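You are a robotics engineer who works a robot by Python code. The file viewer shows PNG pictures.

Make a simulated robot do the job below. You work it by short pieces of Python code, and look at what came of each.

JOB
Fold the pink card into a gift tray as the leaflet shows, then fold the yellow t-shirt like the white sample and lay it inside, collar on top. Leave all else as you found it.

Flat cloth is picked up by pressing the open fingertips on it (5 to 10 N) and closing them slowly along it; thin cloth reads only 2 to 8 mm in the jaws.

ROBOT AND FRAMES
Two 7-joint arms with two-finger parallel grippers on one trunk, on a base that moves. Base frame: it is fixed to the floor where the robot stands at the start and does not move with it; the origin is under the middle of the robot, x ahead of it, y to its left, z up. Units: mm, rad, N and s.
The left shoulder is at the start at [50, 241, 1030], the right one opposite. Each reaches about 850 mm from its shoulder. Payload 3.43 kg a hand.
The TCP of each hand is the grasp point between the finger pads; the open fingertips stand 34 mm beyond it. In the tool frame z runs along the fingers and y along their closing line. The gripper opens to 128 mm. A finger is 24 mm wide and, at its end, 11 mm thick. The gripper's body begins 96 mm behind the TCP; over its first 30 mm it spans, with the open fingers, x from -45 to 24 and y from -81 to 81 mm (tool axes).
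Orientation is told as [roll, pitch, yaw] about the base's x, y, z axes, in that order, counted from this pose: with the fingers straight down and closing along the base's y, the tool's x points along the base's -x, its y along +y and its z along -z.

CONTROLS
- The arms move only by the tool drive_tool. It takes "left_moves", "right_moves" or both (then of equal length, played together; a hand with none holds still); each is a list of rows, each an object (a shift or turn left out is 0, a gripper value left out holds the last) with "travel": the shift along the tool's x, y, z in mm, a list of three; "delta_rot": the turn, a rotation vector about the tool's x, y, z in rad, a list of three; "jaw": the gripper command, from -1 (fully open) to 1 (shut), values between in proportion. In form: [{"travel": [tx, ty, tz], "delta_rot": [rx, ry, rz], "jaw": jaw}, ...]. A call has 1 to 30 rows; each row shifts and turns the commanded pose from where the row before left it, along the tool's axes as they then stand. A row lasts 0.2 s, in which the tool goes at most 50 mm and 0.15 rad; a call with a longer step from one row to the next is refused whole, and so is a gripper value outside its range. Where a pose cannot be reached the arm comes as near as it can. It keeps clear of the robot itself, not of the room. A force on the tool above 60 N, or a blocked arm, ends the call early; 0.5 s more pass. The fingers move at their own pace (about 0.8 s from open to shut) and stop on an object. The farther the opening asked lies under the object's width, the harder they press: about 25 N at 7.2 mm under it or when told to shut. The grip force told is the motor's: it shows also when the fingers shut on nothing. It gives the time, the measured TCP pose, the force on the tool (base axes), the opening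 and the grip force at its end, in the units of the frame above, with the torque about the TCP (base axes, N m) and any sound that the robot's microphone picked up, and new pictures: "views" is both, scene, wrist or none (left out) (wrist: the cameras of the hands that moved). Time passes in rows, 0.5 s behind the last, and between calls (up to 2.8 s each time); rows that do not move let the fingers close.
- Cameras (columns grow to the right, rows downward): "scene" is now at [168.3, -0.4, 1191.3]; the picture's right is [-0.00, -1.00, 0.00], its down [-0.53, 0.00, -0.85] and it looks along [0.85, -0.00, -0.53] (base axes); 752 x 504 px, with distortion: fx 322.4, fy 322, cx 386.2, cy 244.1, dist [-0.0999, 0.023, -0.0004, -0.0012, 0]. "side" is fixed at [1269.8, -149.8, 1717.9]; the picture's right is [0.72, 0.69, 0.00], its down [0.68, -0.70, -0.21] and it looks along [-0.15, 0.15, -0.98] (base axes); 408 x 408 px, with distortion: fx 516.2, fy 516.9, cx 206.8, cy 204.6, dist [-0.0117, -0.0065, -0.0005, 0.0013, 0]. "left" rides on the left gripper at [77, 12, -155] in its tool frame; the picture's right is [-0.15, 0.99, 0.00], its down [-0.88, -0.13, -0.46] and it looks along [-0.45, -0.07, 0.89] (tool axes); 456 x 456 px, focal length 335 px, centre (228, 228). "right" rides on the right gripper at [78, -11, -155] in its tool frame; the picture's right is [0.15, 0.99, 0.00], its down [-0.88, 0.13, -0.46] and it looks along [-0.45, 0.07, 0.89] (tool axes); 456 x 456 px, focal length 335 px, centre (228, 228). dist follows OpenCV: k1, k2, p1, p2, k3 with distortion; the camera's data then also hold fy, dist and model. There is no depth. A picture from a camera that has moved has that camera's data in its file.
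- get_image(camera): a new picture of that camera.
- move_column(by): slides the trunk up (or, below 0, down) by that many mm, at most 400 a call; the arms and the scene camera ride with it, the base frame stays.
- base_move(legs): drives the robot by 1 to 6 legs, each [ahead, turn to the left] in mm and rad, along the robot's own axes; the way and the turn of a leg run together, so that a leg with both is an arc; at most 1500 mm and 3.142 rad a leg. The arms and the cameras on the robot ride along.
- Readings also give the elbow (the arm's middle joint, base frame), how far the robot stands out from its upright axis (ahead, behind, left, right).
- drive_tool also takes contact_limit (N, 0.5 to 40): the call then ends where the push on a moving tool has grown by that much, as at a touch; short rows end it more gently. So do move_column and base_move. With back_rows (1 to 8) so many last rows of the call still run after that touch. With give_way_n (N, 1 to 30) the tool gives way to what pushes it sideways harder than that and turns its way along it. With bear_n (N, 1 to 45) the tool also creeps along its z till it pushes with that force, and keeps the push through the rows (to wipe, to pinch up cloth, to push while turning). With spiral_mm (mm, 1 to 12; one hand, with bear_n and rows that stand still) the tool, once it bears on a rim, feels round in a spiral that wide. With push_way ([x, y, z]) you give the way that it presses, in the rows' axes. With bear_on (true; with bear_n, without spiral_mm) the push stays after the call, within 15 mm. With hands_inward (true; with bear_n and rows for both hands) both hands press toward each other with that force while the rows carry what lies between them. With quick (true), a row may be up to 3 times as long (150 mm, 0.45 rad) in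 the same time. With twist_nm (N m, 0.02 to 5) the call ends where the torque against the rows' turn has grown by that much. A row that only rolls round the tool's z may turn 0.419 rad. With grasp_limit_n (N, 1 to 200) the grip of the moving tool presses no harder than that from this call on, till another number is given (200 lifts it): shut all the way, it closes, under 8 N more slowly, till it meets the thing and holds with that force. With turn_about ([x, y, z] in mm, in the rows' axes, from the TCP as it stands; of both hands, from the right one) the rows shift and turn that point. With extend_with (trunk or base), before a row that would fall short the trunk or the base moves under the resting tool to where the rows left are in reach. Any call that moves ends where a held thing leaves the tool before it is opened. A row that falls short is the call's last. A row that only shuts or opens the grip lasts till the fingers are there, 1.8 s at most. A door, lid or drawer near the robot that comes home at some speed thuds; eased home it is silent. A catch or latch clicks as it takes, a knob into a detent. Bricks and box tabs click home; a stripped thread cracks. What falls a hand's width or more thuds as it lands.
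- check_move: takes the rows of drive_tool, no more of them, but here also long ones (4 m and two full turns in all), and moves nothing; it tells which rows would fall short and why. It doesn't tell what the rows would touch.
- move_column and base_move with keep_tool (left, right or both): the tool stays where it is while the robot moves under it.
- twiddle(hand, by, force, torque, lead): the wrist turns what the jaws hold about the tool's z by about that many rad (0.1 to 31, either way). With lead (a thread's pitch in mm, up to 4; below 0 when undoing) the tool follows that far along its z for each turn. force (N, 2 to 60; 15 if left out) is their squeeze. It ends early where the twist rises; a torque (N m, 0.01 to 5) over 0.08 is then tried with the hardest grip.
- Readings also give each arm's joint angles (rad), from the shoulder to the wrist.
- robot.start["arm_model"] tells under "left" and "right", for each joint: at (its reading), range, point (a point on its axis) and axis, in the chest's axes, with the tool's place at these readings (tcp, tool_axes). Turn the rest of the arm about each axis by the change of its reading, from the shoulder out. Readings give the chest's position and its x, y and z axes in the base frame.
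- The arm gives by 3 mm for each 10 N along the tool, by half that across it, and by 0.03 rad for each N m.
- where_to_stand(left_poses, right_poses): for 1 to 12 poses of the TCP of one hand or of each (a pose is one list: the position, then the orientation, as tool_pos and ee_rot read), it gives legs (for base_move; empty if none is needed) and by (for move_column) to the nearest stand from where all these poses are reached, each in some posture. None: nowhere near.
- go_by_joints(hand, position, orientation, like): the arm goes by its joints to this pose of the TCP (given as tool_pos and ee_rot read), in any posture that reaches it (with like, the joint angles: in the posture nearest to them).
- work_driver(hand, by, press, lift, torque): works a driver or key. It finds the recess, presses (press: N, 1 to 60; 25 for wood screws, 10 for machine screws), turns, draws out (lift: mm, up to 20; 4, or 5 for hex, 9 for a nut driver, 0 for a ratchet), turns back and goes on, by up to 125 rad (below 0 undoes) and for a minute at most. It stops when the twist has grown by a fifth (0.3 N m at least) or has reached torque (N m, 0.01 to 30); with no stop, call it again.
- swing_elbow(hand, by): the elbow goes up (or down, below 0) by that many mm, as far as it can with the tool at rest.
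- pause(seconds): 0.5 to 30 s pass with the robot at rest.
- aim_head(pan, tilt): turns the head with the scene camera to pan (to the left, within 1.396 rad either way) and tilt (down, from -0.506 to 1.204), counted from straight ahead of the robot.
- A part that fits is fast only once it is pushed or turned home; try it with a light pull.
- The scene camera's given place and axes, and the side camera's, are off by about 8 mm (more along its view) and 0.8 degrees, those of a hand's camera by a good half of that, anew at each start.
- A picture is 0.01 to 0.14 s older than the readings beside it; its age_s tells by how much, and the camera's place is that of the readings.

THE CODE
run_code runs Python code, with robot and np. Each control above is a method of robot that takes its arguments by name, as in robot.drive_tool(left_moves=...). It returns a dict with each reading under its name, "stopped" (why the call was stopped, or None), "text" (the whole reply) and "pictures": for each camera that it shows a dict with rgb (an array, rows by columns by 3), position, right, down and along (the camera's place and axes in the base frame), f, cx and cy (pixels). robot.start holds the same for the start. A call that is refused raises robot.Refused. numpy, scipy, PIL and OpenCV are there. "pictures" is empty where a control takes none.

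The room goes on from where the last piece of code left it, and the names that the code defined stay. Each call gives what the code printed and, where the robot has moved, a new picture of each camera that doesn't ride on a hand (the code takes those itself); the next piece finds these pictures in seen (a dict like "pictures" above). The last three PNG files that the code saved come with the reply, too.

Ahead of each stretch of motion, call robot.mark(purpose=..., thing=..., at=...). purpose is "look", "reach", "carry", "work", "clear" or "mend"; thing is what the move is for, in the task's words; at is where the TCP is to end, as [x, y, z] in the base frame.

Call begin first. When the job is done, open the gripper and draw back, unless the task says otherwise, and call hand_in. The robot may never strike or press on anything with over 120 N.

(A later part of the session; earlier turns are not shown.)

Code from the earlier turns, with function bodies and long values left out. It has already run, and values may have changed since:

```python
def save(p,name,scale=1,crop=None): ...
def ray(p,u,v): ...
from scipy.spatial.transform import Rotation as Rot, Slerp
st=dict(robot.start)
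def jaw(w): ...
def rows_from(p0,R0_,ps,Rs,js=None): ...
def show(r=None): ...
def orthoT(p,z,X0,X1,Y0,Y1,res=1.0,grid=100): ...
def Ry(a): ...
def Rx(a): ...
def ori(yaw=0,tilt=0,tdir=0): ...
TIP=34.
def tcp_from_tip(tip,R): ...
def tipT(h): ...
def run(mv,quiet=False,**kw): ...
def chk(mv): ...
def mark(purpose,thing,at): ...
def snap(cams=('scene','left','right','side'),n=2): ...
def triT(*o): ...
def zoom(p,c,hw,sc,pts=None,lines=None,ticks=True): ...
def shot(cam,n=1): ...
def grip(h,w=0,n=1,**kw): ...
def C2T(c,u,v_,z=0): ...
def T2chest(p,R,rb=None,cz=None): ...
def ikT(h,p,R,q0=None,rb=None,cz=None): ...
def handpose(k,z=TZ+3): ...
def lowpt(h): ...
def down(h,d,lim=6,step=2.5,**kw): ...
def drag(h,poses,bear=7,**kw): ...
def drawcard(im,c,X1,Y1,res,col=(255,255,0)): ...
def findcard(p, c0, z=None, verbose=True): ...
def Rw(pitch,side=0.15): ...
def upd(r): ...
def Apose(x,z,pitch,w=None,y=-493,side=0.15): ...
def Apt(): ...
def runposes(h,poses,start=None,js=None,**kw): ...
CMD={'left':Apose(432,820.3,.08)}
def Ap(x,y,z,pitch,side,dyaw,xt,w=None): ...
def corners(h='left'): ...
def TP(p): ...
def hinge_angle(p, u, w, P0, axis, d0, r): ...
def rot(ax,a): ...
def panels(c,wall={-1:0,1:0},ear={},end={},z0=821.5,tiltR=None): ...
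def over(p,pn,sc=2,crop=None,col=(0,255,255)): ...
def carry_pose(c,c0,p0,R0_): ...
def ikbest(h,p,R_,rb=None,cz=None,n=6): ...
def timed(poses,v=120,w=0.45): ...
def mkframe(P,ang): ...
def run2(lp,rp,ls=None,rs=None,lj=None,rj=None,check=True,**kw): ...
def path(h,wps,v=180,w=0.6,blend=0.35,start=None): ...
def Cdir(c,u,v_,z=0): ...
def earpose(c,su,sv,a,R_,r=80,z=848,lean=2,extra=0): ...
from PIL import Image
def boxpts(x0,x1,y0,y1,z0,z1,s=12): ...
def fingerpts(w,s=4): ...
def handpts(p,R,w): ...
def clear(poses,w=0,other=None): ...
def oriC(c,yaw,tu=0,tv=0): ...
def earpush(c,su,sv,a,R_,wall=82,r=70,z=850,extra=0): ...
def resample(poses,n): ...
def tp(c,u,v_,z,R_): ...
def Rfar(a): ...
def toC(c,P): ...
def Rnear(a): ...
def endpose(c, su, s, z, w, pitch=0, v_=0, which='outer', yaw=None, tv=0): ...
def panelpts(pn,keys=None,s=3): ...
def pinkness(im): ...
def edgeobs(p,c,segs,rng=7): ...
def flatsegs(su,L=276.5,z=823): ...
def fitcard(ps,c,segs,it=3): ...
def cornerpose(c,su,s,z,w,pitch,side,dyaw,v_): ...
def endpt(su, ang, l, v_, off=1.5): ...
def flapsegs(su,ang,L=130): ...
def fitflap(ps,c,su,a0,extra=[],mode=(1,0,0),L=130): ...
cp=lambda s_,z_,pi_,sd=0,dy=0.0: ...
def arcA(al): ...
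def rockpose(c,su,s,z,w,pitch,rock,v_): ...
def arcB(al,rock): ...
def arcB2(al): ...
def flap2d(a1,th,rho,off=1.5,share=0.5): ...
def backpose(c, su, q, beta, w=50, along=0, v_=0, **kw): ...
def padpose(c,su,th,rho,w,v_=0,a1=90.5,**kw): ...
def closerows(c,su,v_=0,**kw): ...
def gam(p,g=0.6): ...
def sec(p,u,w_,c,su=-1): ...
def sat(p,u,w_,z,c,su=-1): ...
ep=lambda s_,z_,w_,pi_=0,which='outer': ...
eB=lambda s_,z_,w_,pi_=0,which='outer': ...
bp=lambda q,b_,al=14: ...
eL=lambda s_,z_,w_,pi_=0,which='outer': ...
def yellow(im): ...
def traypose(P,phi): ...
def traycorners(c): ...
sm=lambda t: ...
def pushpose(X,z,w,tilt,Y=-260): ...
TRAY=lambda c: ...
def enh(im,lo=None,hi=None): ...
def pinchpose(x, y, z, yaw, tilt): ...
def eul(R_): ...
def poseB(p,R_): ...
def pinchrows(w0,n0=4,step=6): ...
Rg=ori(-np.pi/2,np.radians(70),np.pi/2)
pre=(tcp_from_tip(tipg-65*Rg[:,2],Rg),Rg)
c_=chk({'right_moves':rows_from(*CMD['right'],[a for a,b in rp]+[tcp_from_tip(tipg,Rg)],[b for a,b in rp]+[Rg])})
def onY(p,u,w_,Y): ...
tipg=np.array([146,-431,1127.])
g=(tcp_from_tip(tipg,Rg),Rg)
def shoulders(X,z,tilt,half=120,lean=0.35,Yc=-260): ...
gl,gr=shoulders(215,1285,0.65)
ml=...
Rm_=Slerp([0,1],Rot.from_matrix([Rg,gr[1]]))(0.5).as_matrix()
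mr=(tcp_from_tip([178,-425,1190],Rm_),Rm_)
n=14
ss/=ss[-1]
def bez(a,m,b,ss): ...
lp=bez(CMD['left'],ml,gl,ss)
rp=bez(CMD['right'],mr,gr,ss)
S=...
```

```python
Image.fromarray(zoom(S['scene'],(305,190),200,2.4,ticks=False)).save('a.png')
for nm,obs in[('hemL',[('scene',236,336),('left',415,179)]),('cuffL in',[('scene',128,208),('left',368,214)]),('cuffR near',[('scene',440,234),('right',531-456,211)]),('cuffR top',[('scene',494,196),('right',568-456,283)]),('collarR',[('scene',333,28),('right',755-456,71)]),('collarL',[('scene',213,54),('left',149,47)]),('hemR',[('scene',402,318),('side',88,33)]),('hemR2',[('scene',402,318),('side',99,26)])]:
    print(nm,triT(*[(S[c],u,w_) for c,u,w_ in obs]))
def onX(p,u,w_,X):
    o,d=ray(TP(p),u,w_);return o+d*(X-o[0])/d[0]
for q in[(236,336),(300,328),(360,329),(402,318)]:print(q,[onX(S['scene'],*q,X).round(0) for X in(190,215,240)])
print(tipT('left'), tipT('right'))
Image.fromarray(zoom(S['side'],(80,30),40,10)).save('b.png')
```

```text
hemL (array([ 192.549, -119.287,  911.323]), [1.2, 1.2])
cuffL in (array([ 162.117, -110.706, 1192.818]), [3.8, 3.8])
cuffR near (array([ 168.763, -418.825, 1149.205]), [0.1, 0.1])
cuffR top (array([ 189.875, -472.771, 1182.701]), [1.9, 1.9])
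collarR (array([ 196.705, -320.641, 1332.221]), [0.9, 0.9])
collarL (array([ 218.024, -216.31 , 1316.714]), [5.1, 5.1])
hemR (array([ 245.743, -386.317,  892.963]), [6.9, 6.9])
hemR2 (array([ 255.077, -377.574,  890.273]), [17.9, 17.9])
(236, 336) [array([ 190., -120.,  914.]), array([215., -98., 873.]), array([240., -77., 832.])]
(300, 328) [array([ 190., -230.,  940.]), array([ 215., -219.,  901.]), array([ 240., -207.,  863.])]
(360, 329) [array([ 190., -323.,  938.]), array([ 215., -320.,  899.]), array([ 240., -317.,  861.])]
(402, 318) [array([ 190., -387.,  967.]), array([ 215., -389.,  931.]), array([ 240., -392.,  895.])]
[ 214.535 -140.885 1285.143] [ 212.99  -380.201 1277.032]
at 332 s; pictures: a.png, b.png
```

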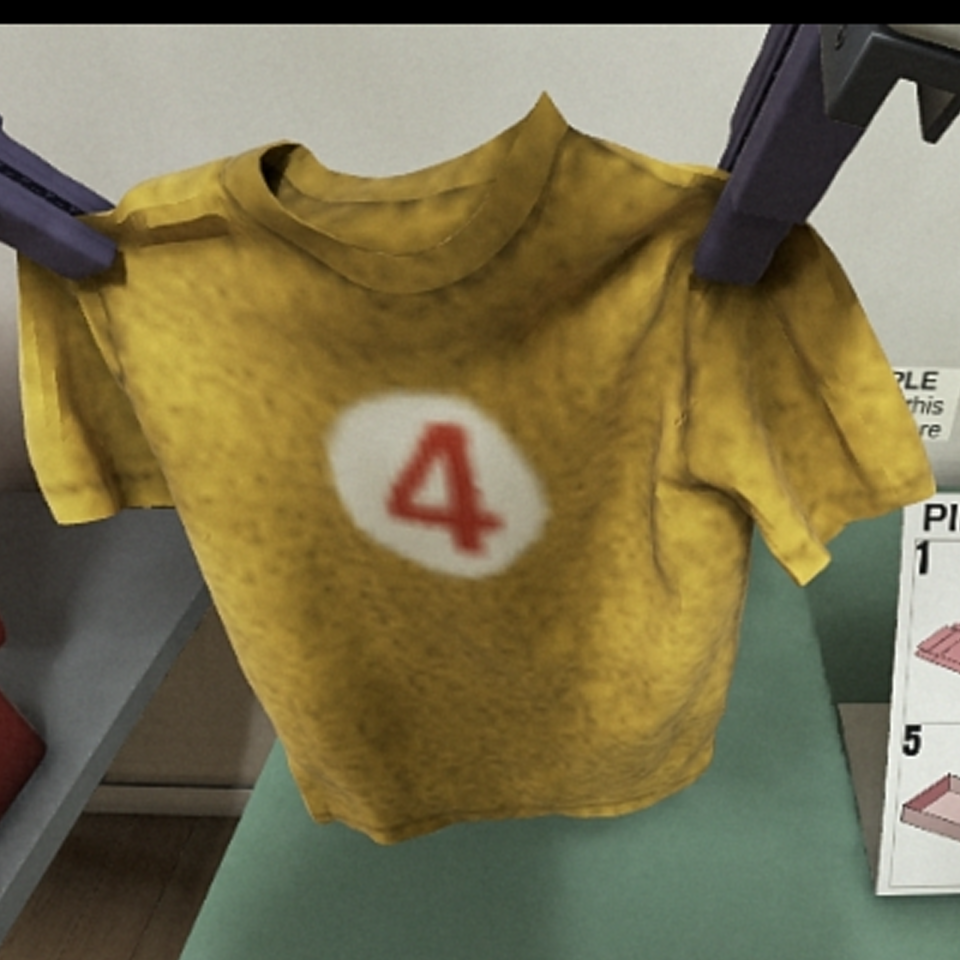

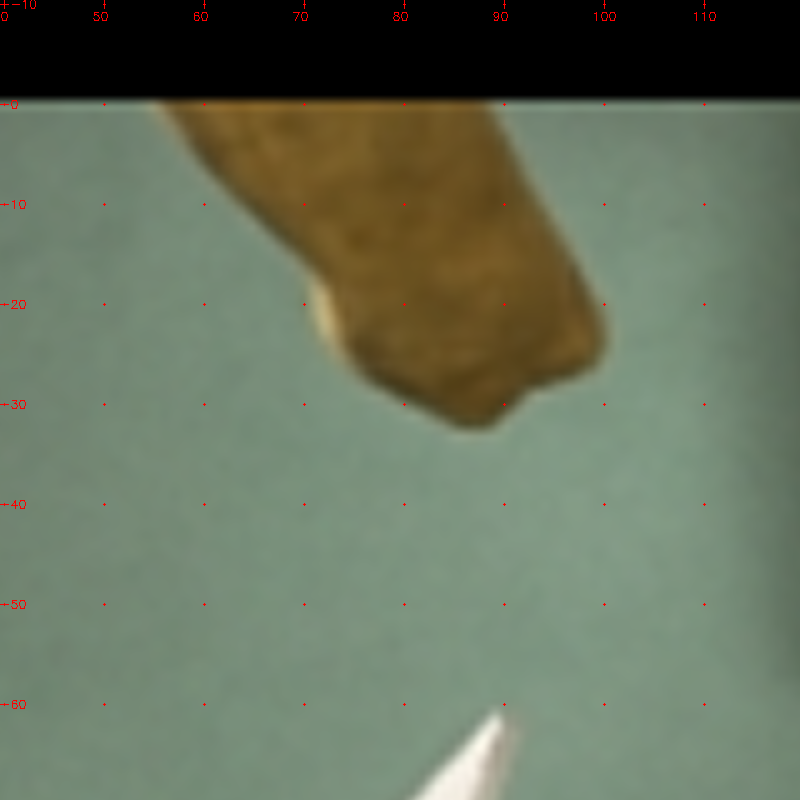

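```python
def sh2(X,z,tilt,half=122,Yc=-245,dz=6):
    RL=Ry(-tilt)@ori(np.pi/2,0.08,-np.pi/2);RR=Ry(-tilt)@ori(-np.pi/2,0.2,np.pi/2)
    return (tcp_from_tip([X,Yc+half,z],RL),RL),(tcp_from_tip([X,Yc-half,z-dz],RR),RR)
def blendposes(a,b,ss):
    SL=Slerp([0,1],Rot.from_matrix([a[1],b[1]]));return [((1-s)*a[0]+s*b[0],SL(s).as_matrix()) for s in np.clip(ss,0,1)]
mj=lambda n:(lambda t:10*t**3-15*t**4+6*t**5)(np.linspace(0,1,n+1)[1:])
A_=sh2(441,1277,0.95)
lp=blendposes(CMD['left'],A_[0],mj(12));rp=blendposes(CMD['right'],A_[1],mj(12))
for z_ in(1270,1255,1238,1224,1216):
    a,b=sh2(441,z_,0.95);lp.append(a);rp.append(b)
lay=[(436,1210),(424,1204),(408,1195),(390,1181),(370,1162),(349,1141),(327,1119),(305,1097),(283,1075),(261,1053),(239,1031),(217,1009),(195,987),(173,965),(151,943),(130,921),(110,900),(92,881),(76,864),(62,850),(51,840),(44,834),(40,831),(38,830)]
lp2=[];rp2=[]
for X_,z_ in lay:
    a,b=sh2(X_,z_,np.interp(X_,[38,150,441],[0.1,0.35,0.95]),dz=np.interp(X_,[38,200],[-1,6]));lp2.append(a);rp2.append(b)
print(clear(rp+rp2,3).min(0),clear(lp+lp2,3).min(0))
idx=[5,11,16,20,24,28,32,35,38,40];L=lp+lp2;Rr=rp+rp2
c_=chk({'left_moves':rows_from(*CMD['left'],[L[i][0] for i in idx],[L[i][1] for i in idx]),'right_moves':rows_from(*CMD['right'],[Rr[i][0] for i in idx],[Rr[i][1] for i in idx])})
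if 'every row' in c_['text']:
    mark('carry','yellow t-shirt (lay it flat, face down)',rp2[-1][0])
    r=run2(lp,rp,CMD['left'],CMD['right'])
    S=snap(['scene','side'],1)
```

```text
[140. 519. 999.] [374. 271. 999.]
10 rows: every row is in reach
17 rows: every row is in reach
t 335.6 stopped None
left T [ 413.411 -121.83  1235.7  ] rpy [-0.951, 0.045, 2.009] F(T) [ 1.203 -1.343  1.2  ] w 2.9 g 7.3 elb [  16.144   98.564 1288.1  ]
right T [ 412.845 -372.916 1229.2  ] rpy [0.96, 0.117, -0.901] F(T) [0.  0.  0.7] w 3.1 g 6.9 elb [  30.96  -642.645 1423.   ]
at 337 s; pictures: scene, side
```

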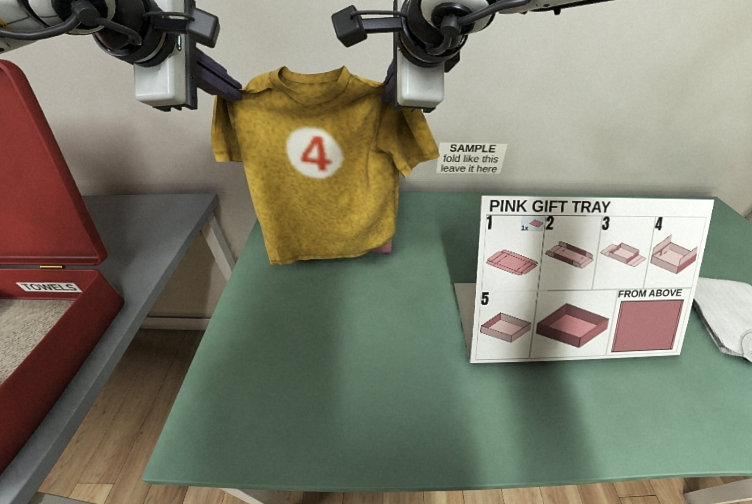

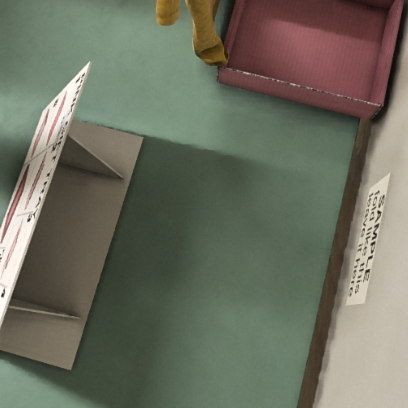

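```python
Image.fromarray(zoom(S['side'],(205,45),45,8,ticks=False)).save('b.png')
r=run2(lp2,rp2,CMD['left'],CMD['right'])
S=snap(['scene','side','left','right'],2)
Image.fromarray(orthoT(S['scene'],824,-40,520,-540,20,0.6,50)).save('a.png')
Image.fromarray(np.hstack([S['left']['rgb'],S['right']['rgb']])).save('c.png')
```

```text
24 rows: every row is in reach
t 341.9 stopped None
left T [  33.418 -121.817  864.6  ] rpy [-0.101, 0.082, 2.063] F(T) [ 0.301 -1.533  1.3  ] w 2.9 g 7.6 elb [ -79.189  170.151 1190.   ]
right T [  33.041 -373.804  865.1  ] rpy [0.098, 0.199, -1.047] F(T) [ 1.092 -0.712  0.5  ] w 3.1 g 6.3 elb [  97.453 -635.731 1286.9  ]
at 342 s; pictures: scene, side, b.png, a.png, c.png
```

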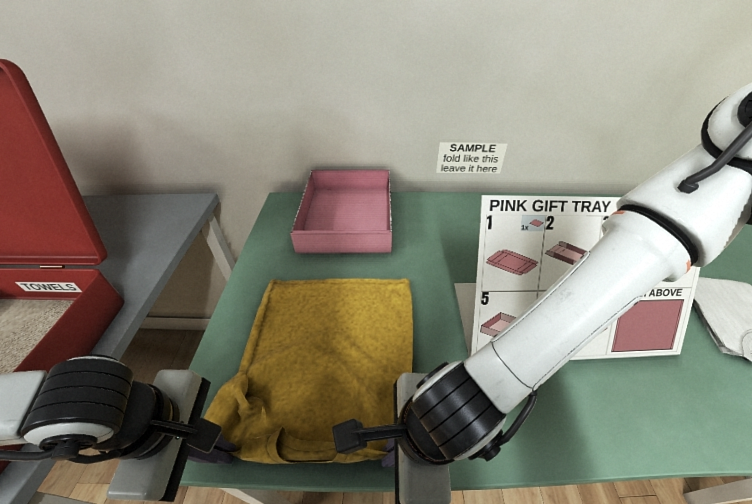

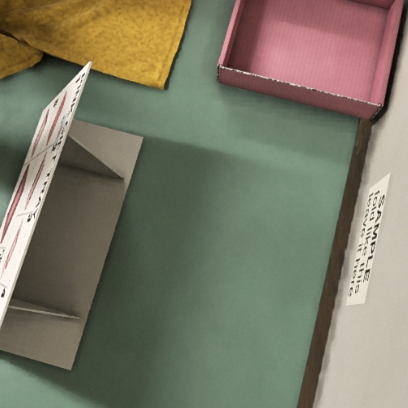

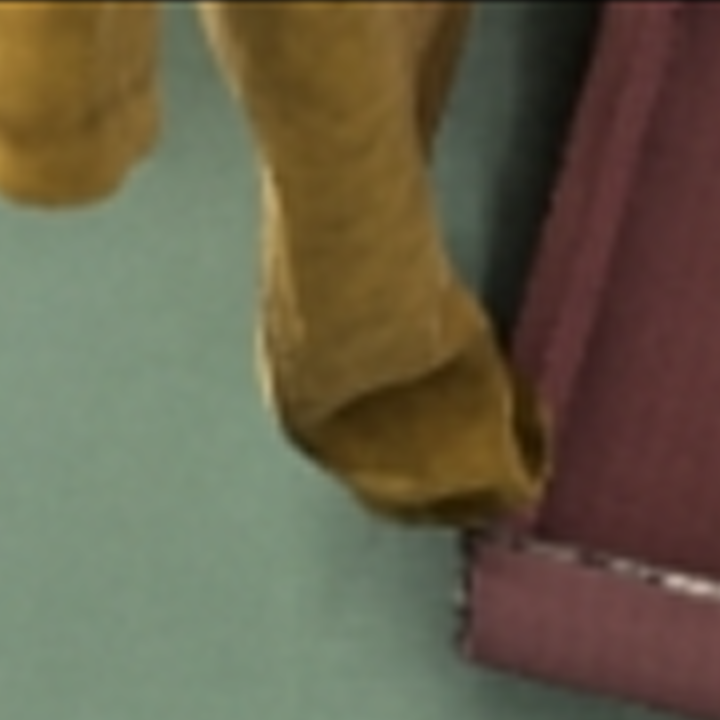

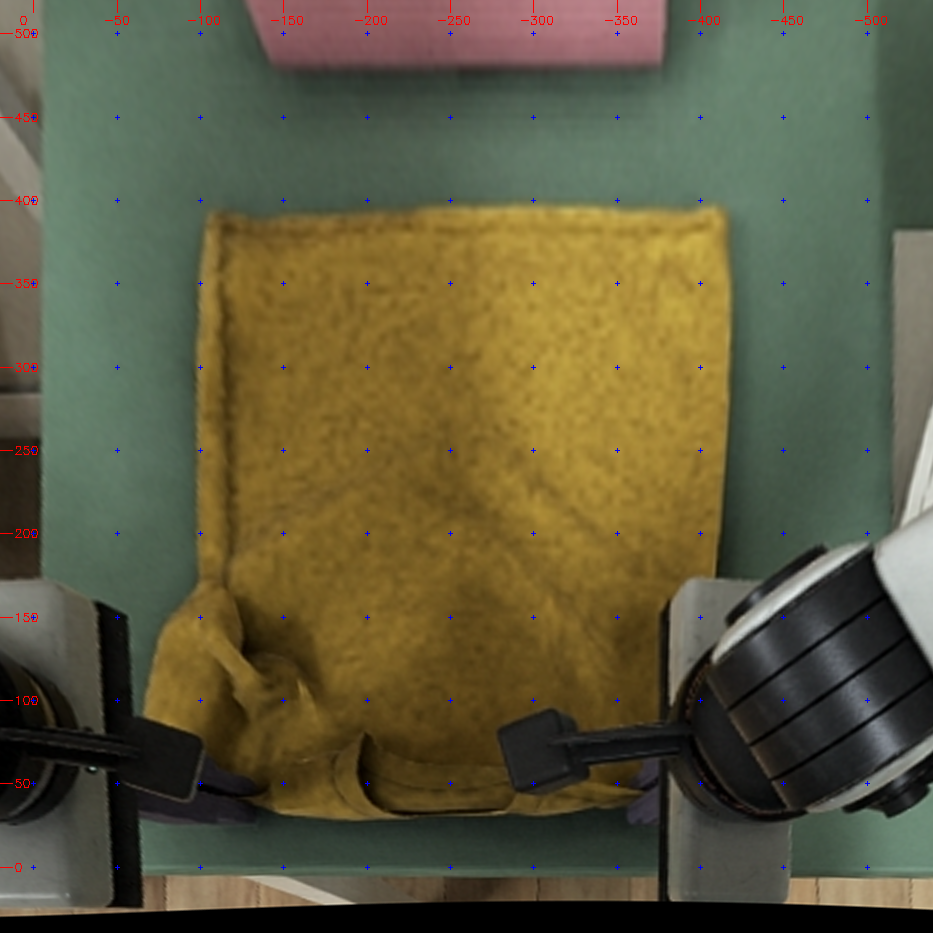

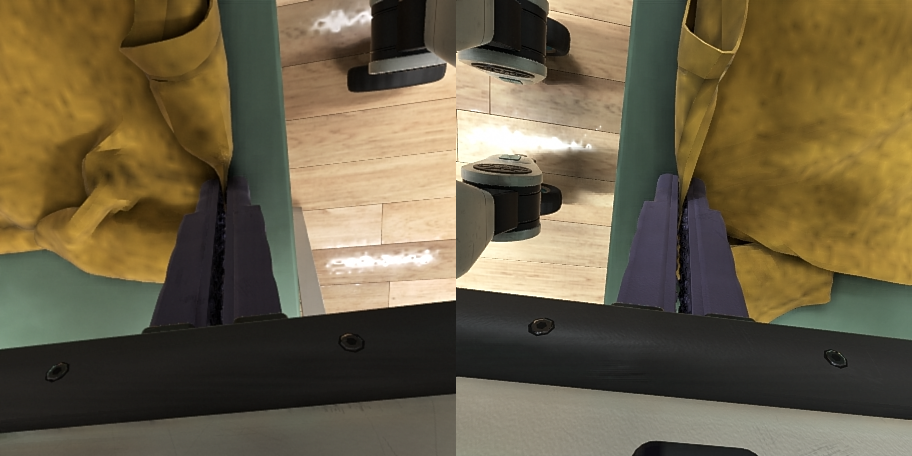

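```python
def sh3(X,z,tl,tr,ll=0.08,lr=0.2):
    RL=Ry(-tl)@ori(np.pi/2,ll,-np.pi/2);RR=Ry(-tr)@ori(-np.pi/2,lr,np.pi/2)
    return (tcp_from_tip([X,-123,z],RL),RL),(tcp_from_tip([X,-367,z+1],RR),RR)
for X_,t_,ll,lr in[(38,0.25,0.08,0.2),(38,0.4,0.08,0.2),(38,0.4,0.3,0.4),(38,0.55,0.3,0.4),(-15,0.1,0.08,0.2),(-15,0.0,0.08,0.2),(-15,0.1,0.3,0.4)]:
    a,b=sh3(X_,831,t_,t_,ll,lr);print(X_,t_,ll,lr,end=' ')
    c_=robot.check_move(left_moves=rows_from(*CMD['left'],[a[0]],[a[1]]),right_moves=rows_from(*CMD['right'],[b[0]],[b[1]]))['text'];import re;print(re.findall(r'every row|\w+ hand would|short by [\d.]+ mm|the arm would meet|joint \d',c_))
print(triT((S['scene'],283,428),(S['left'],121,45)),triT((S['scene'],238,374),(S['left'],50,248)))
Image.fromarray(np.hstack([zoom(gam(S['left'],.7),(140,150),140,2.7,ticks=False),zoom(gam(S['side'],.8),(50,50),50,7.56,ticks=False)])).save('a.png')
```

```text
38 0.25 0.08 0.2 ['every row']
38 0.4 0.08 0.2 ['left hand would', 'joint 4', 'short by 7.0 mm']
38 0.4 0.3 0.4 ['left hand would', 'joint 4', 'short by 6.0 mm']
38 0.55 0.3 0.4 ['left hand would', 'joint 4', 'short by 12.0 mm', 'right hand would', 'joint 5', 'short by 3.0 mm']
-15 0.1 0.08 0.2 ['left hand would', 'joint 4', 'short by 26.0 mm']
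-15 0.0 0.08 0.2 ['every row']
-15 0.1 0.3 0.4 ['left hand would', 'joint 4', 'short by 9.0 mm']
(array([  71.491, -207.918,  848.325]), [0.1, 0.1]) (array([167.714, -99.572, 824.098]), [1.4, 1.4])
at 342 s; pictures: scene, side, a.png
```

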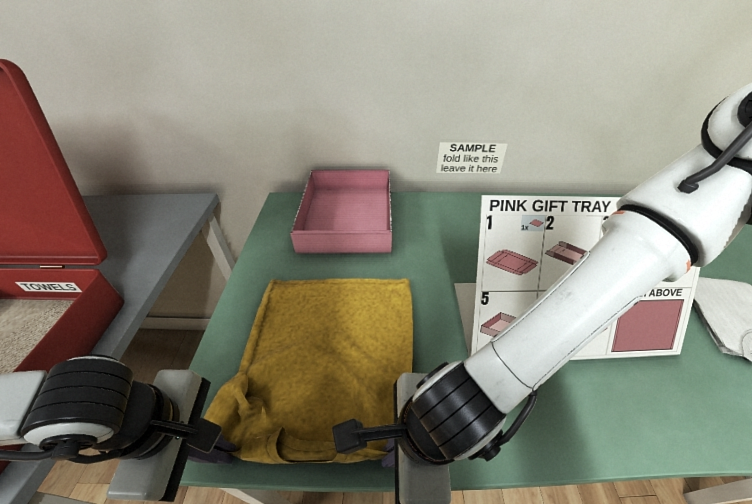

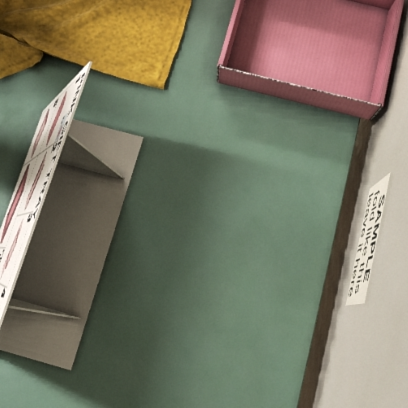

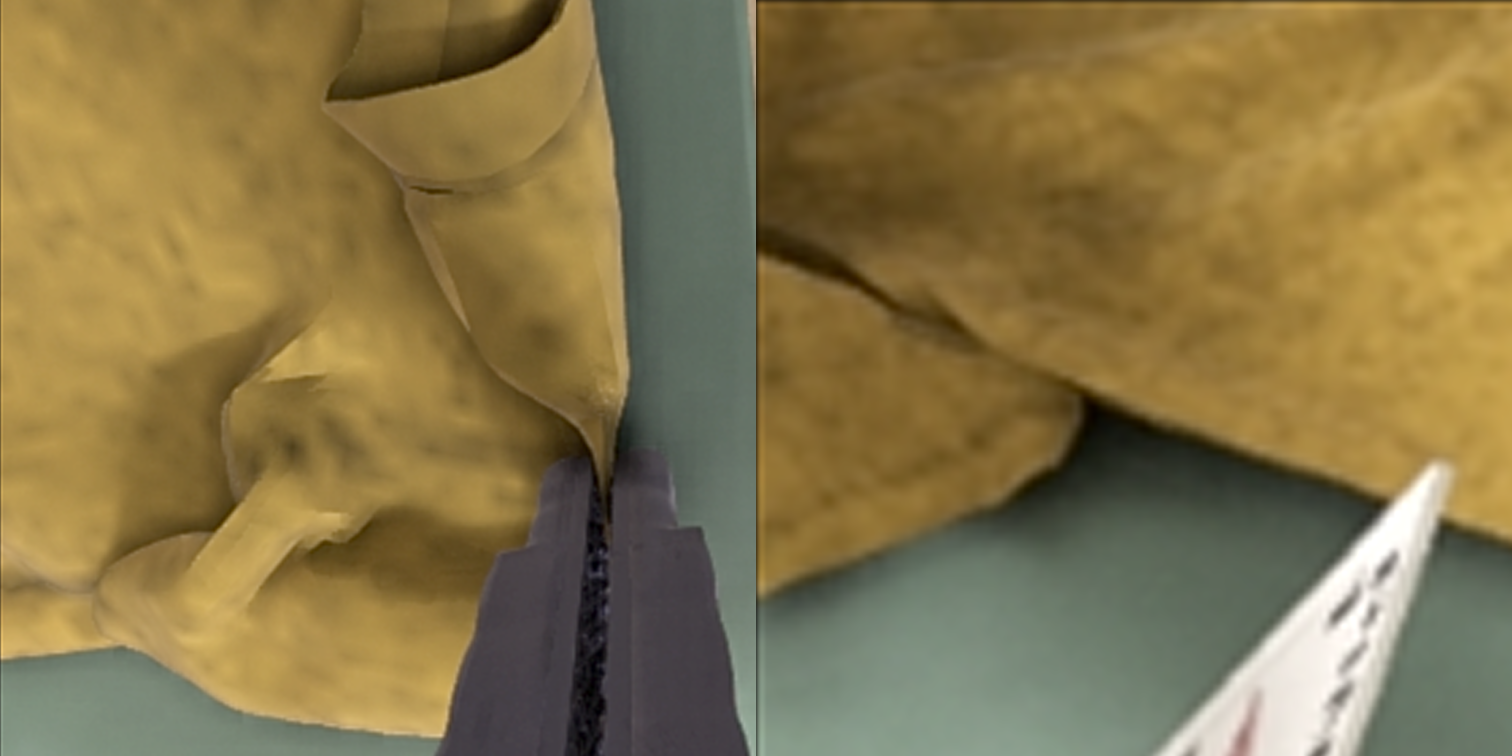

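```python
lp=[];rp=[]
for X_,z_,t_ in[(37,830,0.1),(31,829.5,0.08),(22,829,0.05),(12,829,0.03),(2,829,0.0),(-7,829,0),(-13,830,0),(-14,836,0)]:
    a,b=sh3(X_,z_,t_,t_);lp.append(a);rp.append(b)
upL=(np.array([50,-75,985.]),ori(np.pi/2,0.12,-0.9));upR=(np.array([50,-440,985.]),ori(-np.pi/2,0.2,1.2))
lp+=path('left',[(lp[-1][0]+[6,4,45],lp[-1][1],None),(*upL,None)],v=150,blend=0.5,start=lp[-1]);rp+=path('right',[(rp[-1][0]+[6,-4,45],rp[-1][1],None),(*upR,None)],v=150,blend=0.5,start=rp[-1])
js=[jaw(42)]
mark('clear','yellow t-shirt (stroke the shoulders flat and let go)',upR[0])
r=run2(lp,rp,CMD['left'],CMD['right'],js,js)
S=snap(['scene','side','left','right'],2)
Image.fromarray(orthoT(S['scene'],824,-60,440,-560,20,0.6,50)).save('a.png')
Image.fromarray(np.hstack([over(gam(S['left'],.75),{},1.5),over(gam(S['right'],.75),{},1.5)])).save('c.png')
```

```text
15 rows: left hand would fall short: row 9, 10 (row 9: joint 4 at its end (1 is at the shoulder); short by 12.0 mm and 0.0 rad; another posture of the arm reaches the last pose; with extend_with the robot looks for a place from which the rows are in reach)
at 342 s; pictures: scene, side, a.png, c.png
```

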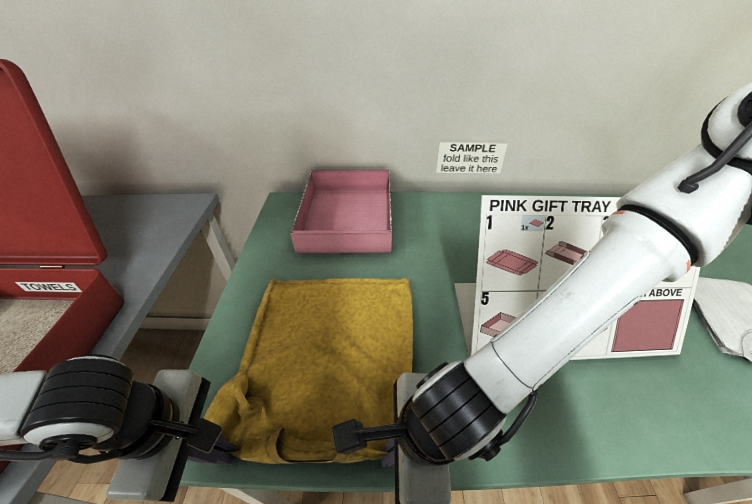

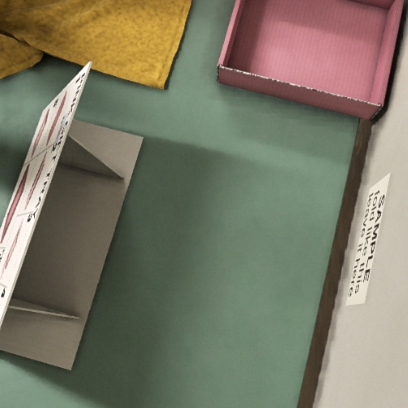

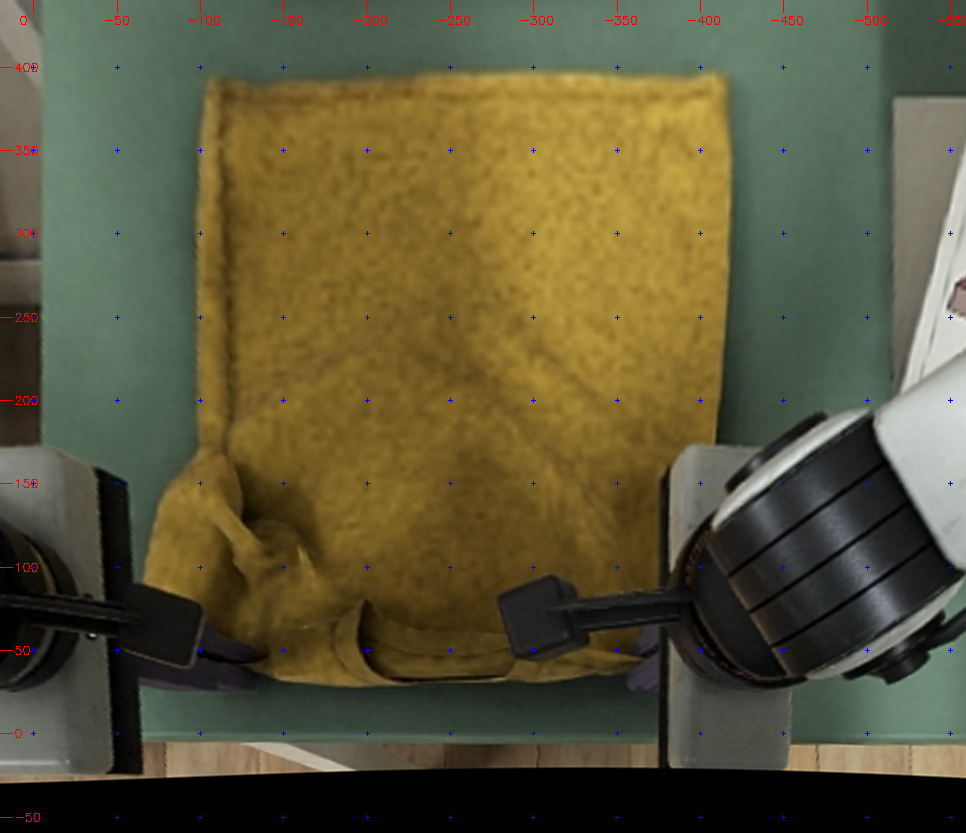

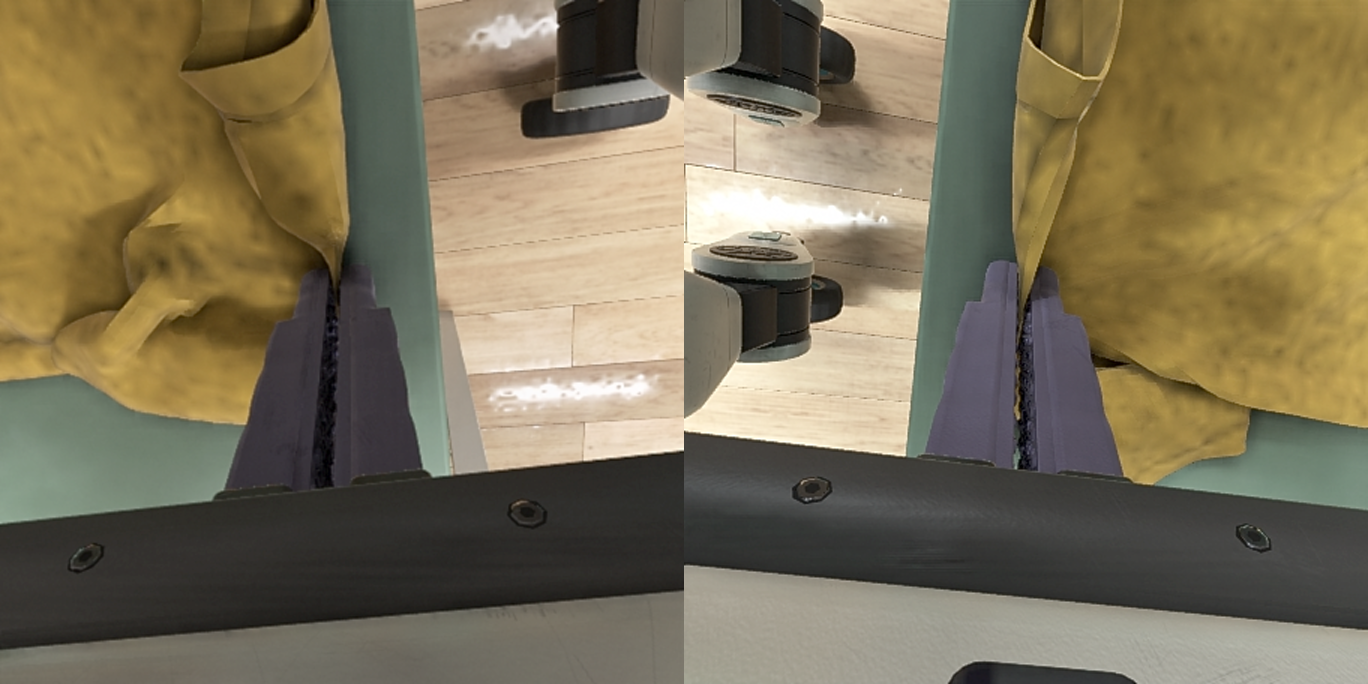

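```python
lp=[];rp=[]
for X_,z_,t_ in[(37,830,0.1),(31,829.5,0.07),(22,829,0.02),(12,829,-0.03),(2,829,-0.08),(-7,829,-0.11),(-13,830,-0.13),(-14,836,-0.14)]:
    a,b=sh3(X_,z_,t_,t_);lp.append(a);rp.append(b)
upL=(np.array([60,-70,975.]),ori(np.pi/2,0.12,-1.4));upR=(np.array([60,-445,975.]),ori(-np.pi/2,0.2,1.3))
lp+=path('left',[(lp[-1][0]+[8,4,45],lp[-1][1],None),(*upL,None)],v=150,blend=0.5,start=lp[-1]);rp+=path('right',[(rp[-1][0]+[8,-4,45],rp[-1][1],None),(*upR,None)],v=150,blend=0.5,start=rp[-1])
r=run2(lp,rp,CMD['left'],CMD['right'],js,js)
if r:
    S=snap(['scene','side','left','right'],2)
    Image.fromarray(orthoT(S['scene'],824,-60,440,-560,20,0.6,50)).save('a.png')
    Image.fromarray(np.hstack([over(gam(S['left'],.75),{},1.5),over(gam(S['right'],.75),{},1.5)])).save('c.png')
```

```text
15 rows: every row is in reach
t 345.4 stopped None
left T [ 59.352 -70.917 976.2  ] rpy [-0.019, 0.122, 2.075] F(T) [ 0.464  0.43  -1.5  ] w 41.8 g 0.0 elb [-135.26   190.595 1224.9  ]
right T [  58.229 -445.857  975.6  ] rpy [0.052, 0.194, -1.068] F(T) [-1.276  0.585  0.2  ] w 42.0 g 0.1 elb [  31.651 -755.895 1349.   ]
at 345 s; pictures: scene, side, a.png, c.png
```

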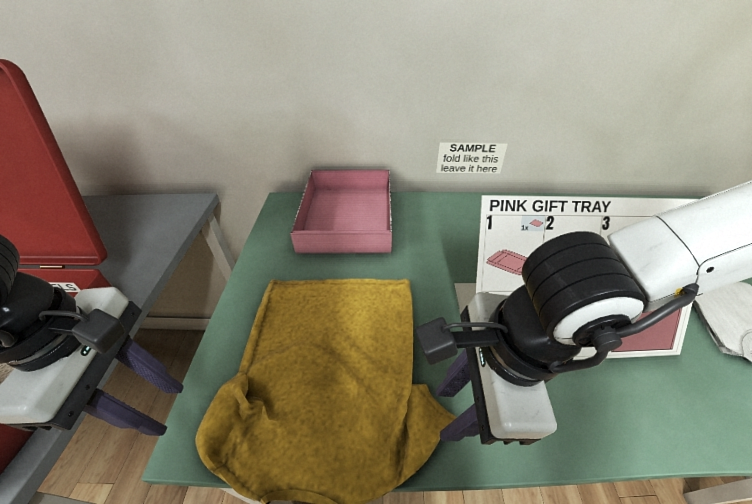

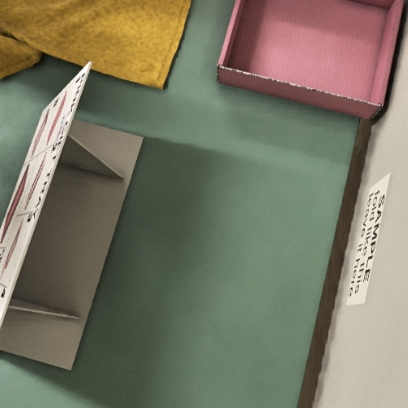

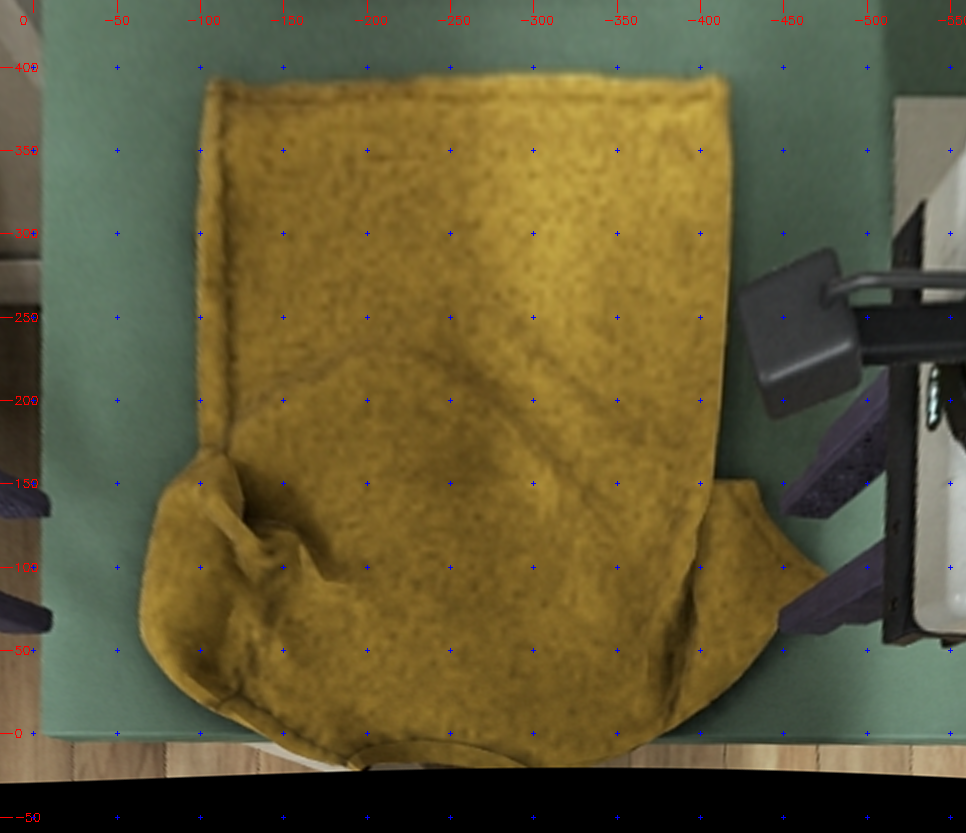

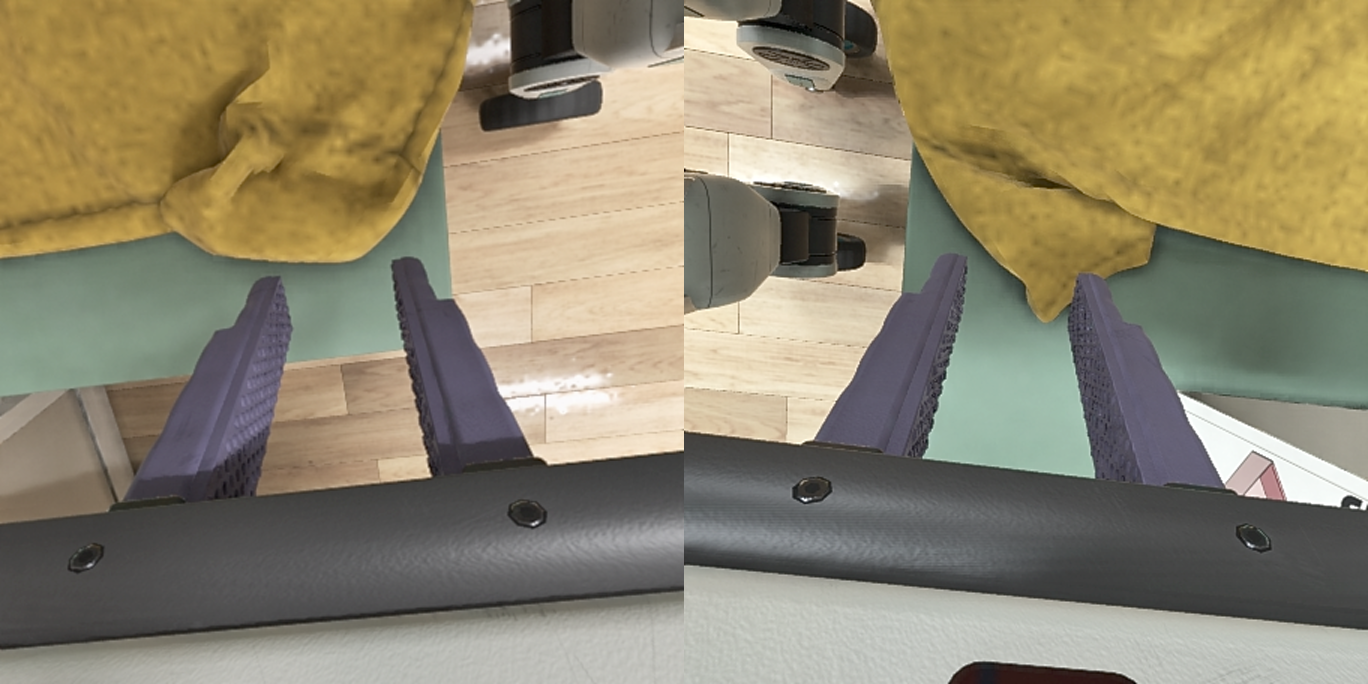

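```python
S=snap(['scene','left','right'],6)
def enh2(im,g=1.0):
    f=im.astype(float);m=yellow(im);L_=f.mean(-1);lo,hi=np.percentile(L_[m],[0.3,99.8]);o=np.clip((L_-lo*0.9)/(hi-lo*0.9),0,1)**g*255
    out=im.copy();out[m]=np.dstack([o,o*0.9,o*0.45])[m].astype(np.uint8);return out
Image.fromarray(np.hstack([enh2(orthoT(S['left'],828,-30,230,-250,-30,0.3,25)),enh2(orthoT(S['scene'],828,-30,230,-250,-30,0.3,25))])).save('a.png')
Image.fromarray(enh2(orthoT(S['right'],826,-30,230,-520,-300,0.35,25))).save('b.png')
print(TP(S['left'])['position'])
```

```text
[  42.291 -125.224 1133.663]
at 345 s; pictures: a.png, b.png
```

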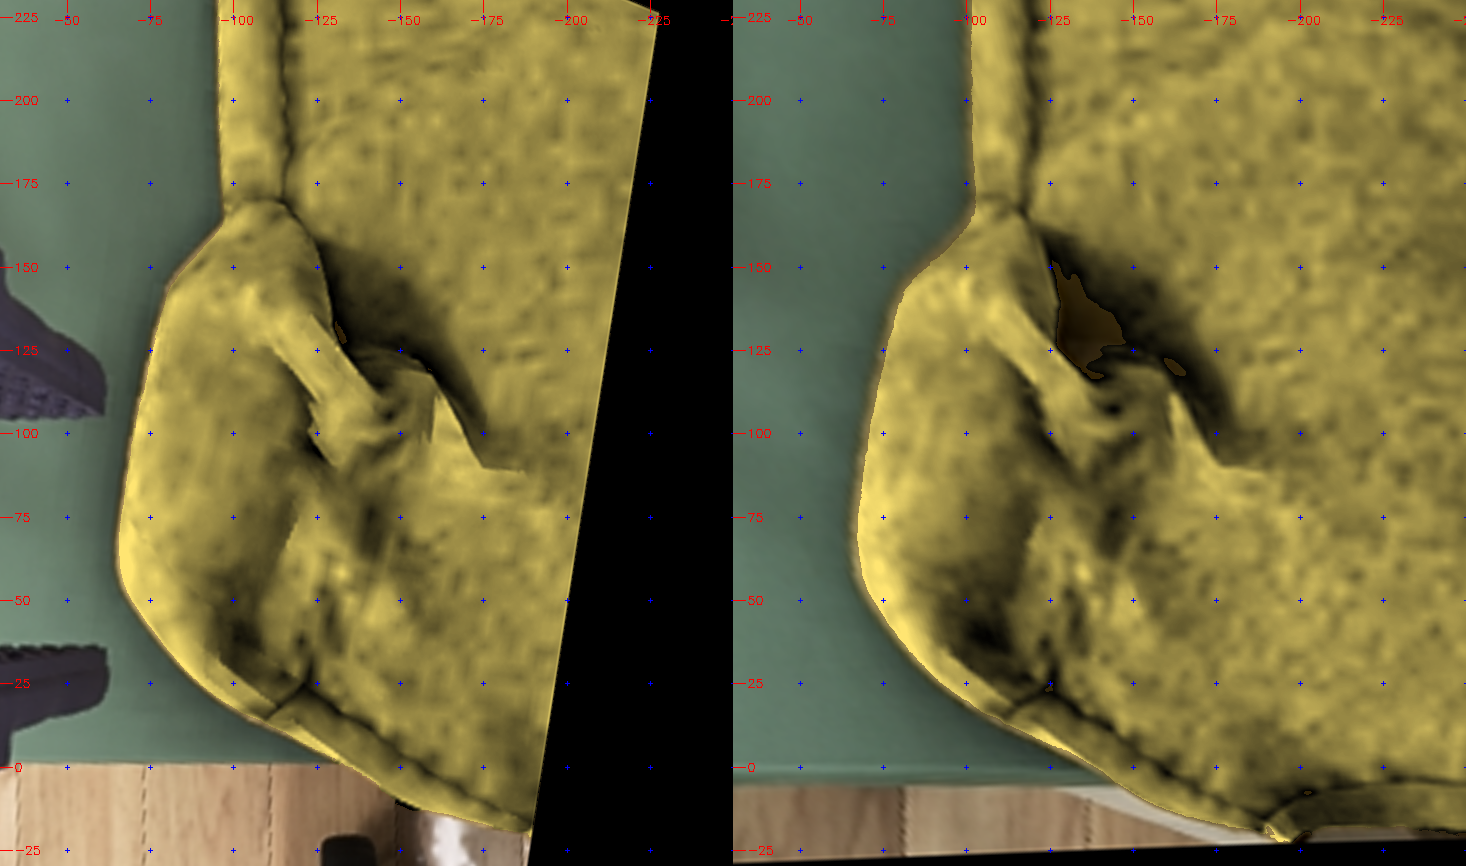

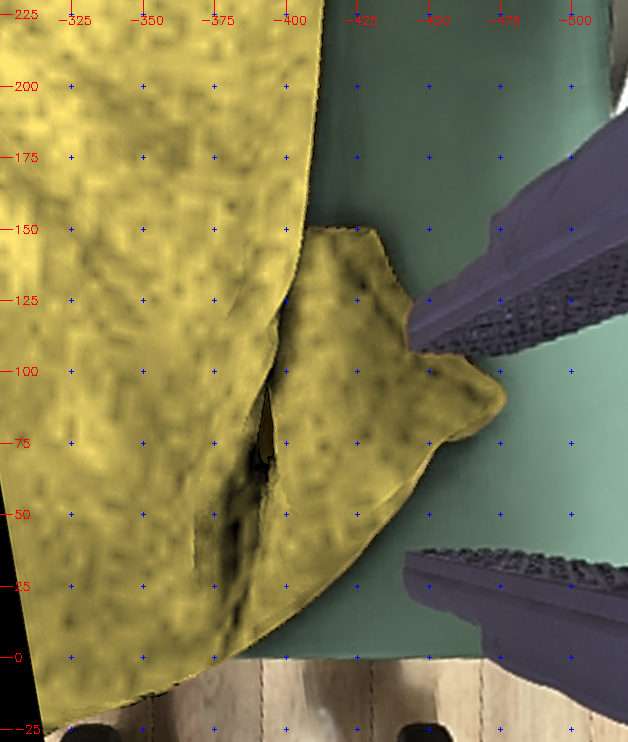

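```python
def tipY(h,x,y,z,side=0,fwd=0):
    # closing line along Y, camera on the far side; side>0: fingers point toward +Y
    R_=Rx(side)@Ry(-fwd)@ori(np.pi if h=='left' else -np.pi);return tcp_from_tip([x,y,z],R_),R_
print(tipY('left',0,0,0,0.3,0.2)[1][:,2])
g=tipY('left',72,-78,827)
lp=path('left',[(*tipY('left',72,-76,875),None),(*g,None)],v=130,w=0.68,blend=0.3,start=CMD['left'])
rp=path('right',[(*tipY('right',85,-560,935,0.15),None)],v=130,w=0.68,start=CMD['right'])
def foldarc(h,x0,x1,pts,sides,fwd=0):
    n=len(pts);return [tipY(h,x0+(x1-x0)*(i+1)/n,y,z,s,fwd) for i,((y,z),s) in enumerate(zip(pts,sides))]
arcLS=foldarc('left',72,72,[(-79,828),(-83,838),(-90,852),(-99,866),(-111,880),(-126,891),(-143,898),(-161,899),(-179,895),(-195,886),(-209,873),(-218,859),(-222,848),(-223,841),(-223,839)],np.interp(range(15),[2,12],[0,0.45]))
print(clear(rp,40).min(0),clear(arcLS,3,(*rp[-1],40)).min(0))
c_=chk({'left_moves':rows_from(*CMD['left'],[a for a,b in [g]+arcLS],[b for a,b in [g]+arcLS])})
if 'every row' in c_['text']:
    mark('reach','left sleeve of the yellow t-shirt',g[0])
    r=run2(lp,rp,CMD['left'],CMD['right'],[jaw(36)],[jaw(36)])
    upd(robot.aim_head(pan=0.1,tilt=0.95))
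    S=snap(['scene','left'],2);save(gam(S['left'],.75),'a.png',1.5)
```

```text
[ 0.199  0.29  -0.936]
[131. 614. 999.] [198. 207.  81.]
16 rows: every row is in reach
15 rows: every row is in reach
t 348.9 stopped None
left T [ 70.631 -79.26  861.1  ] rpy [0.002, -0.003, -2.641] F(T) [0.376 0.478 0.2  ] w 35.9 g 0.1 elb [ -73.049  166.788 1192.   ]
right T [  83.378 -565.66   969.6  ] rpy [-0.15, -0.002, -2.639] F(T) [-0.32  -0.167  0.8  ] w 36.1 g 0.1 elb [ -49.04  -855.362 1291.   ]
at 350 s; pictures: scene, side, a.png
```

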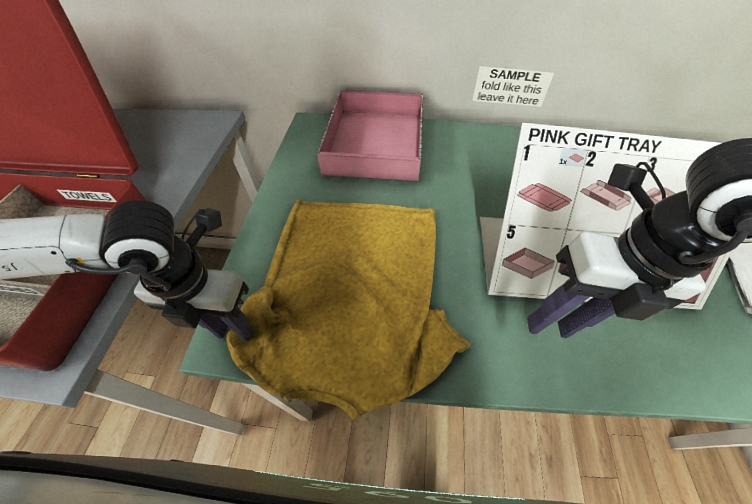

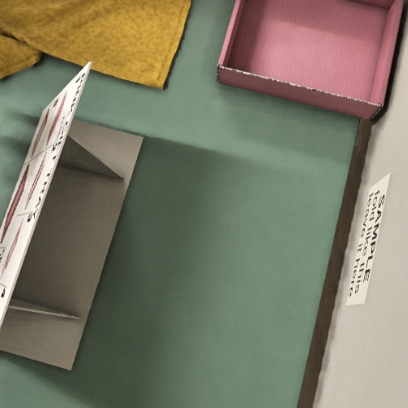

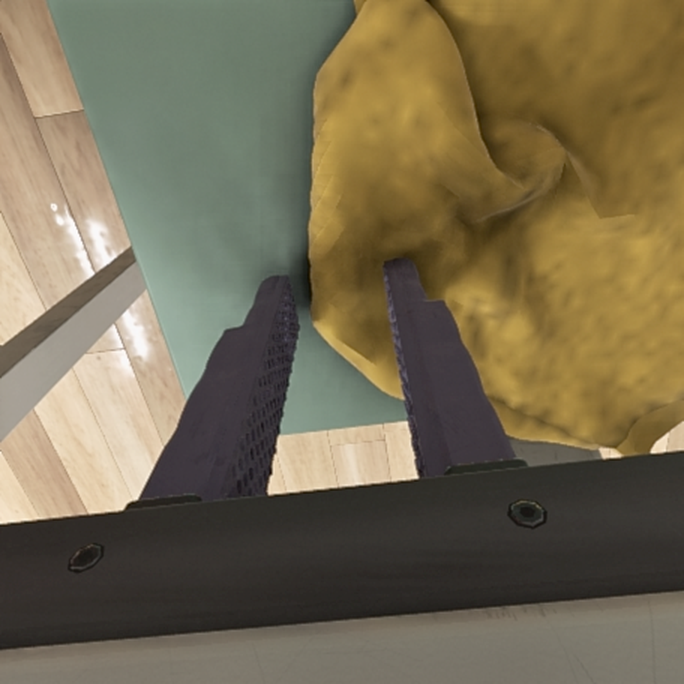

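```python
import inspect
d=snap()
save(d['scene'],'a.png',1.6)
a=orthoT(d['side'],822,-100,500,-560,20,0.8,50); b=orthoT(d['scene'],822,-100,500,-560,20,0.8,50)
save(np.hstack([a,b]),'b.png')
save(np.hstack([d['left']['rgb'],d['right']['rgb']]),'c.png',1.5)
for a_,b_ in arcLS: print((a_+TIP*b_[:,2]).round(1), np.round(b_[:,2],2))
show()
```

```text
[ 72. -79. 828.] [ 0.  0. -1.]
[ 72. -83. 838.] [ 0.  0. -1.]
[ 72. -90. 852.] [ 0.  0. -1.]
[ 72. -99. 866.] [ 0.    0.04 -1.  ]
[  72. -111.  880.] [ 0.    0.09 -1.  ]
[  72. -126.  891.] [ 0.    0.13 -0.99]
[  72. -143.  898.] [ 0.    0.18 -0.98]
[  72. -161.  899.] [ 0.    0.22 -0.97]
[  72. -179.  895.] [ 0.    0.27 -0.96]
[  72. -195.  886.] [ 0.    0.31 -0.95]
[  72. -209.  873.] [ 0.    0.35 -0.94]
[  72. -218.  859.] [ 0.    0.39 -0.92]
[  72. -222.  848.] [ 0.    0.43 -0.9 ]
[  72. -223.  841.] [ 0.    0.43 -0.9 ]
[  72. -223.  839.] [ 0.    0.43 -0.9 ]
t 350.1 stopped None
left T [ 71.253 -79.373 861.3  ] rpy [0.002, -0.003, -2.641] F(T) [0.065 0.535 0.4  ] w 35.9 g 0.0 elb [ -73.049  166.788 1192.   ]
right T [  83.475 -565.485  969.6  ] rpy [-0.15, -0.002, -2.639] F(T) [-0.232 -0.215  0.7  ] w 36.1 g 0.1 elb [ -49.04  -855.362 1291.   ]
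at 350 s; pictures: a.png, b.png, c.png
```

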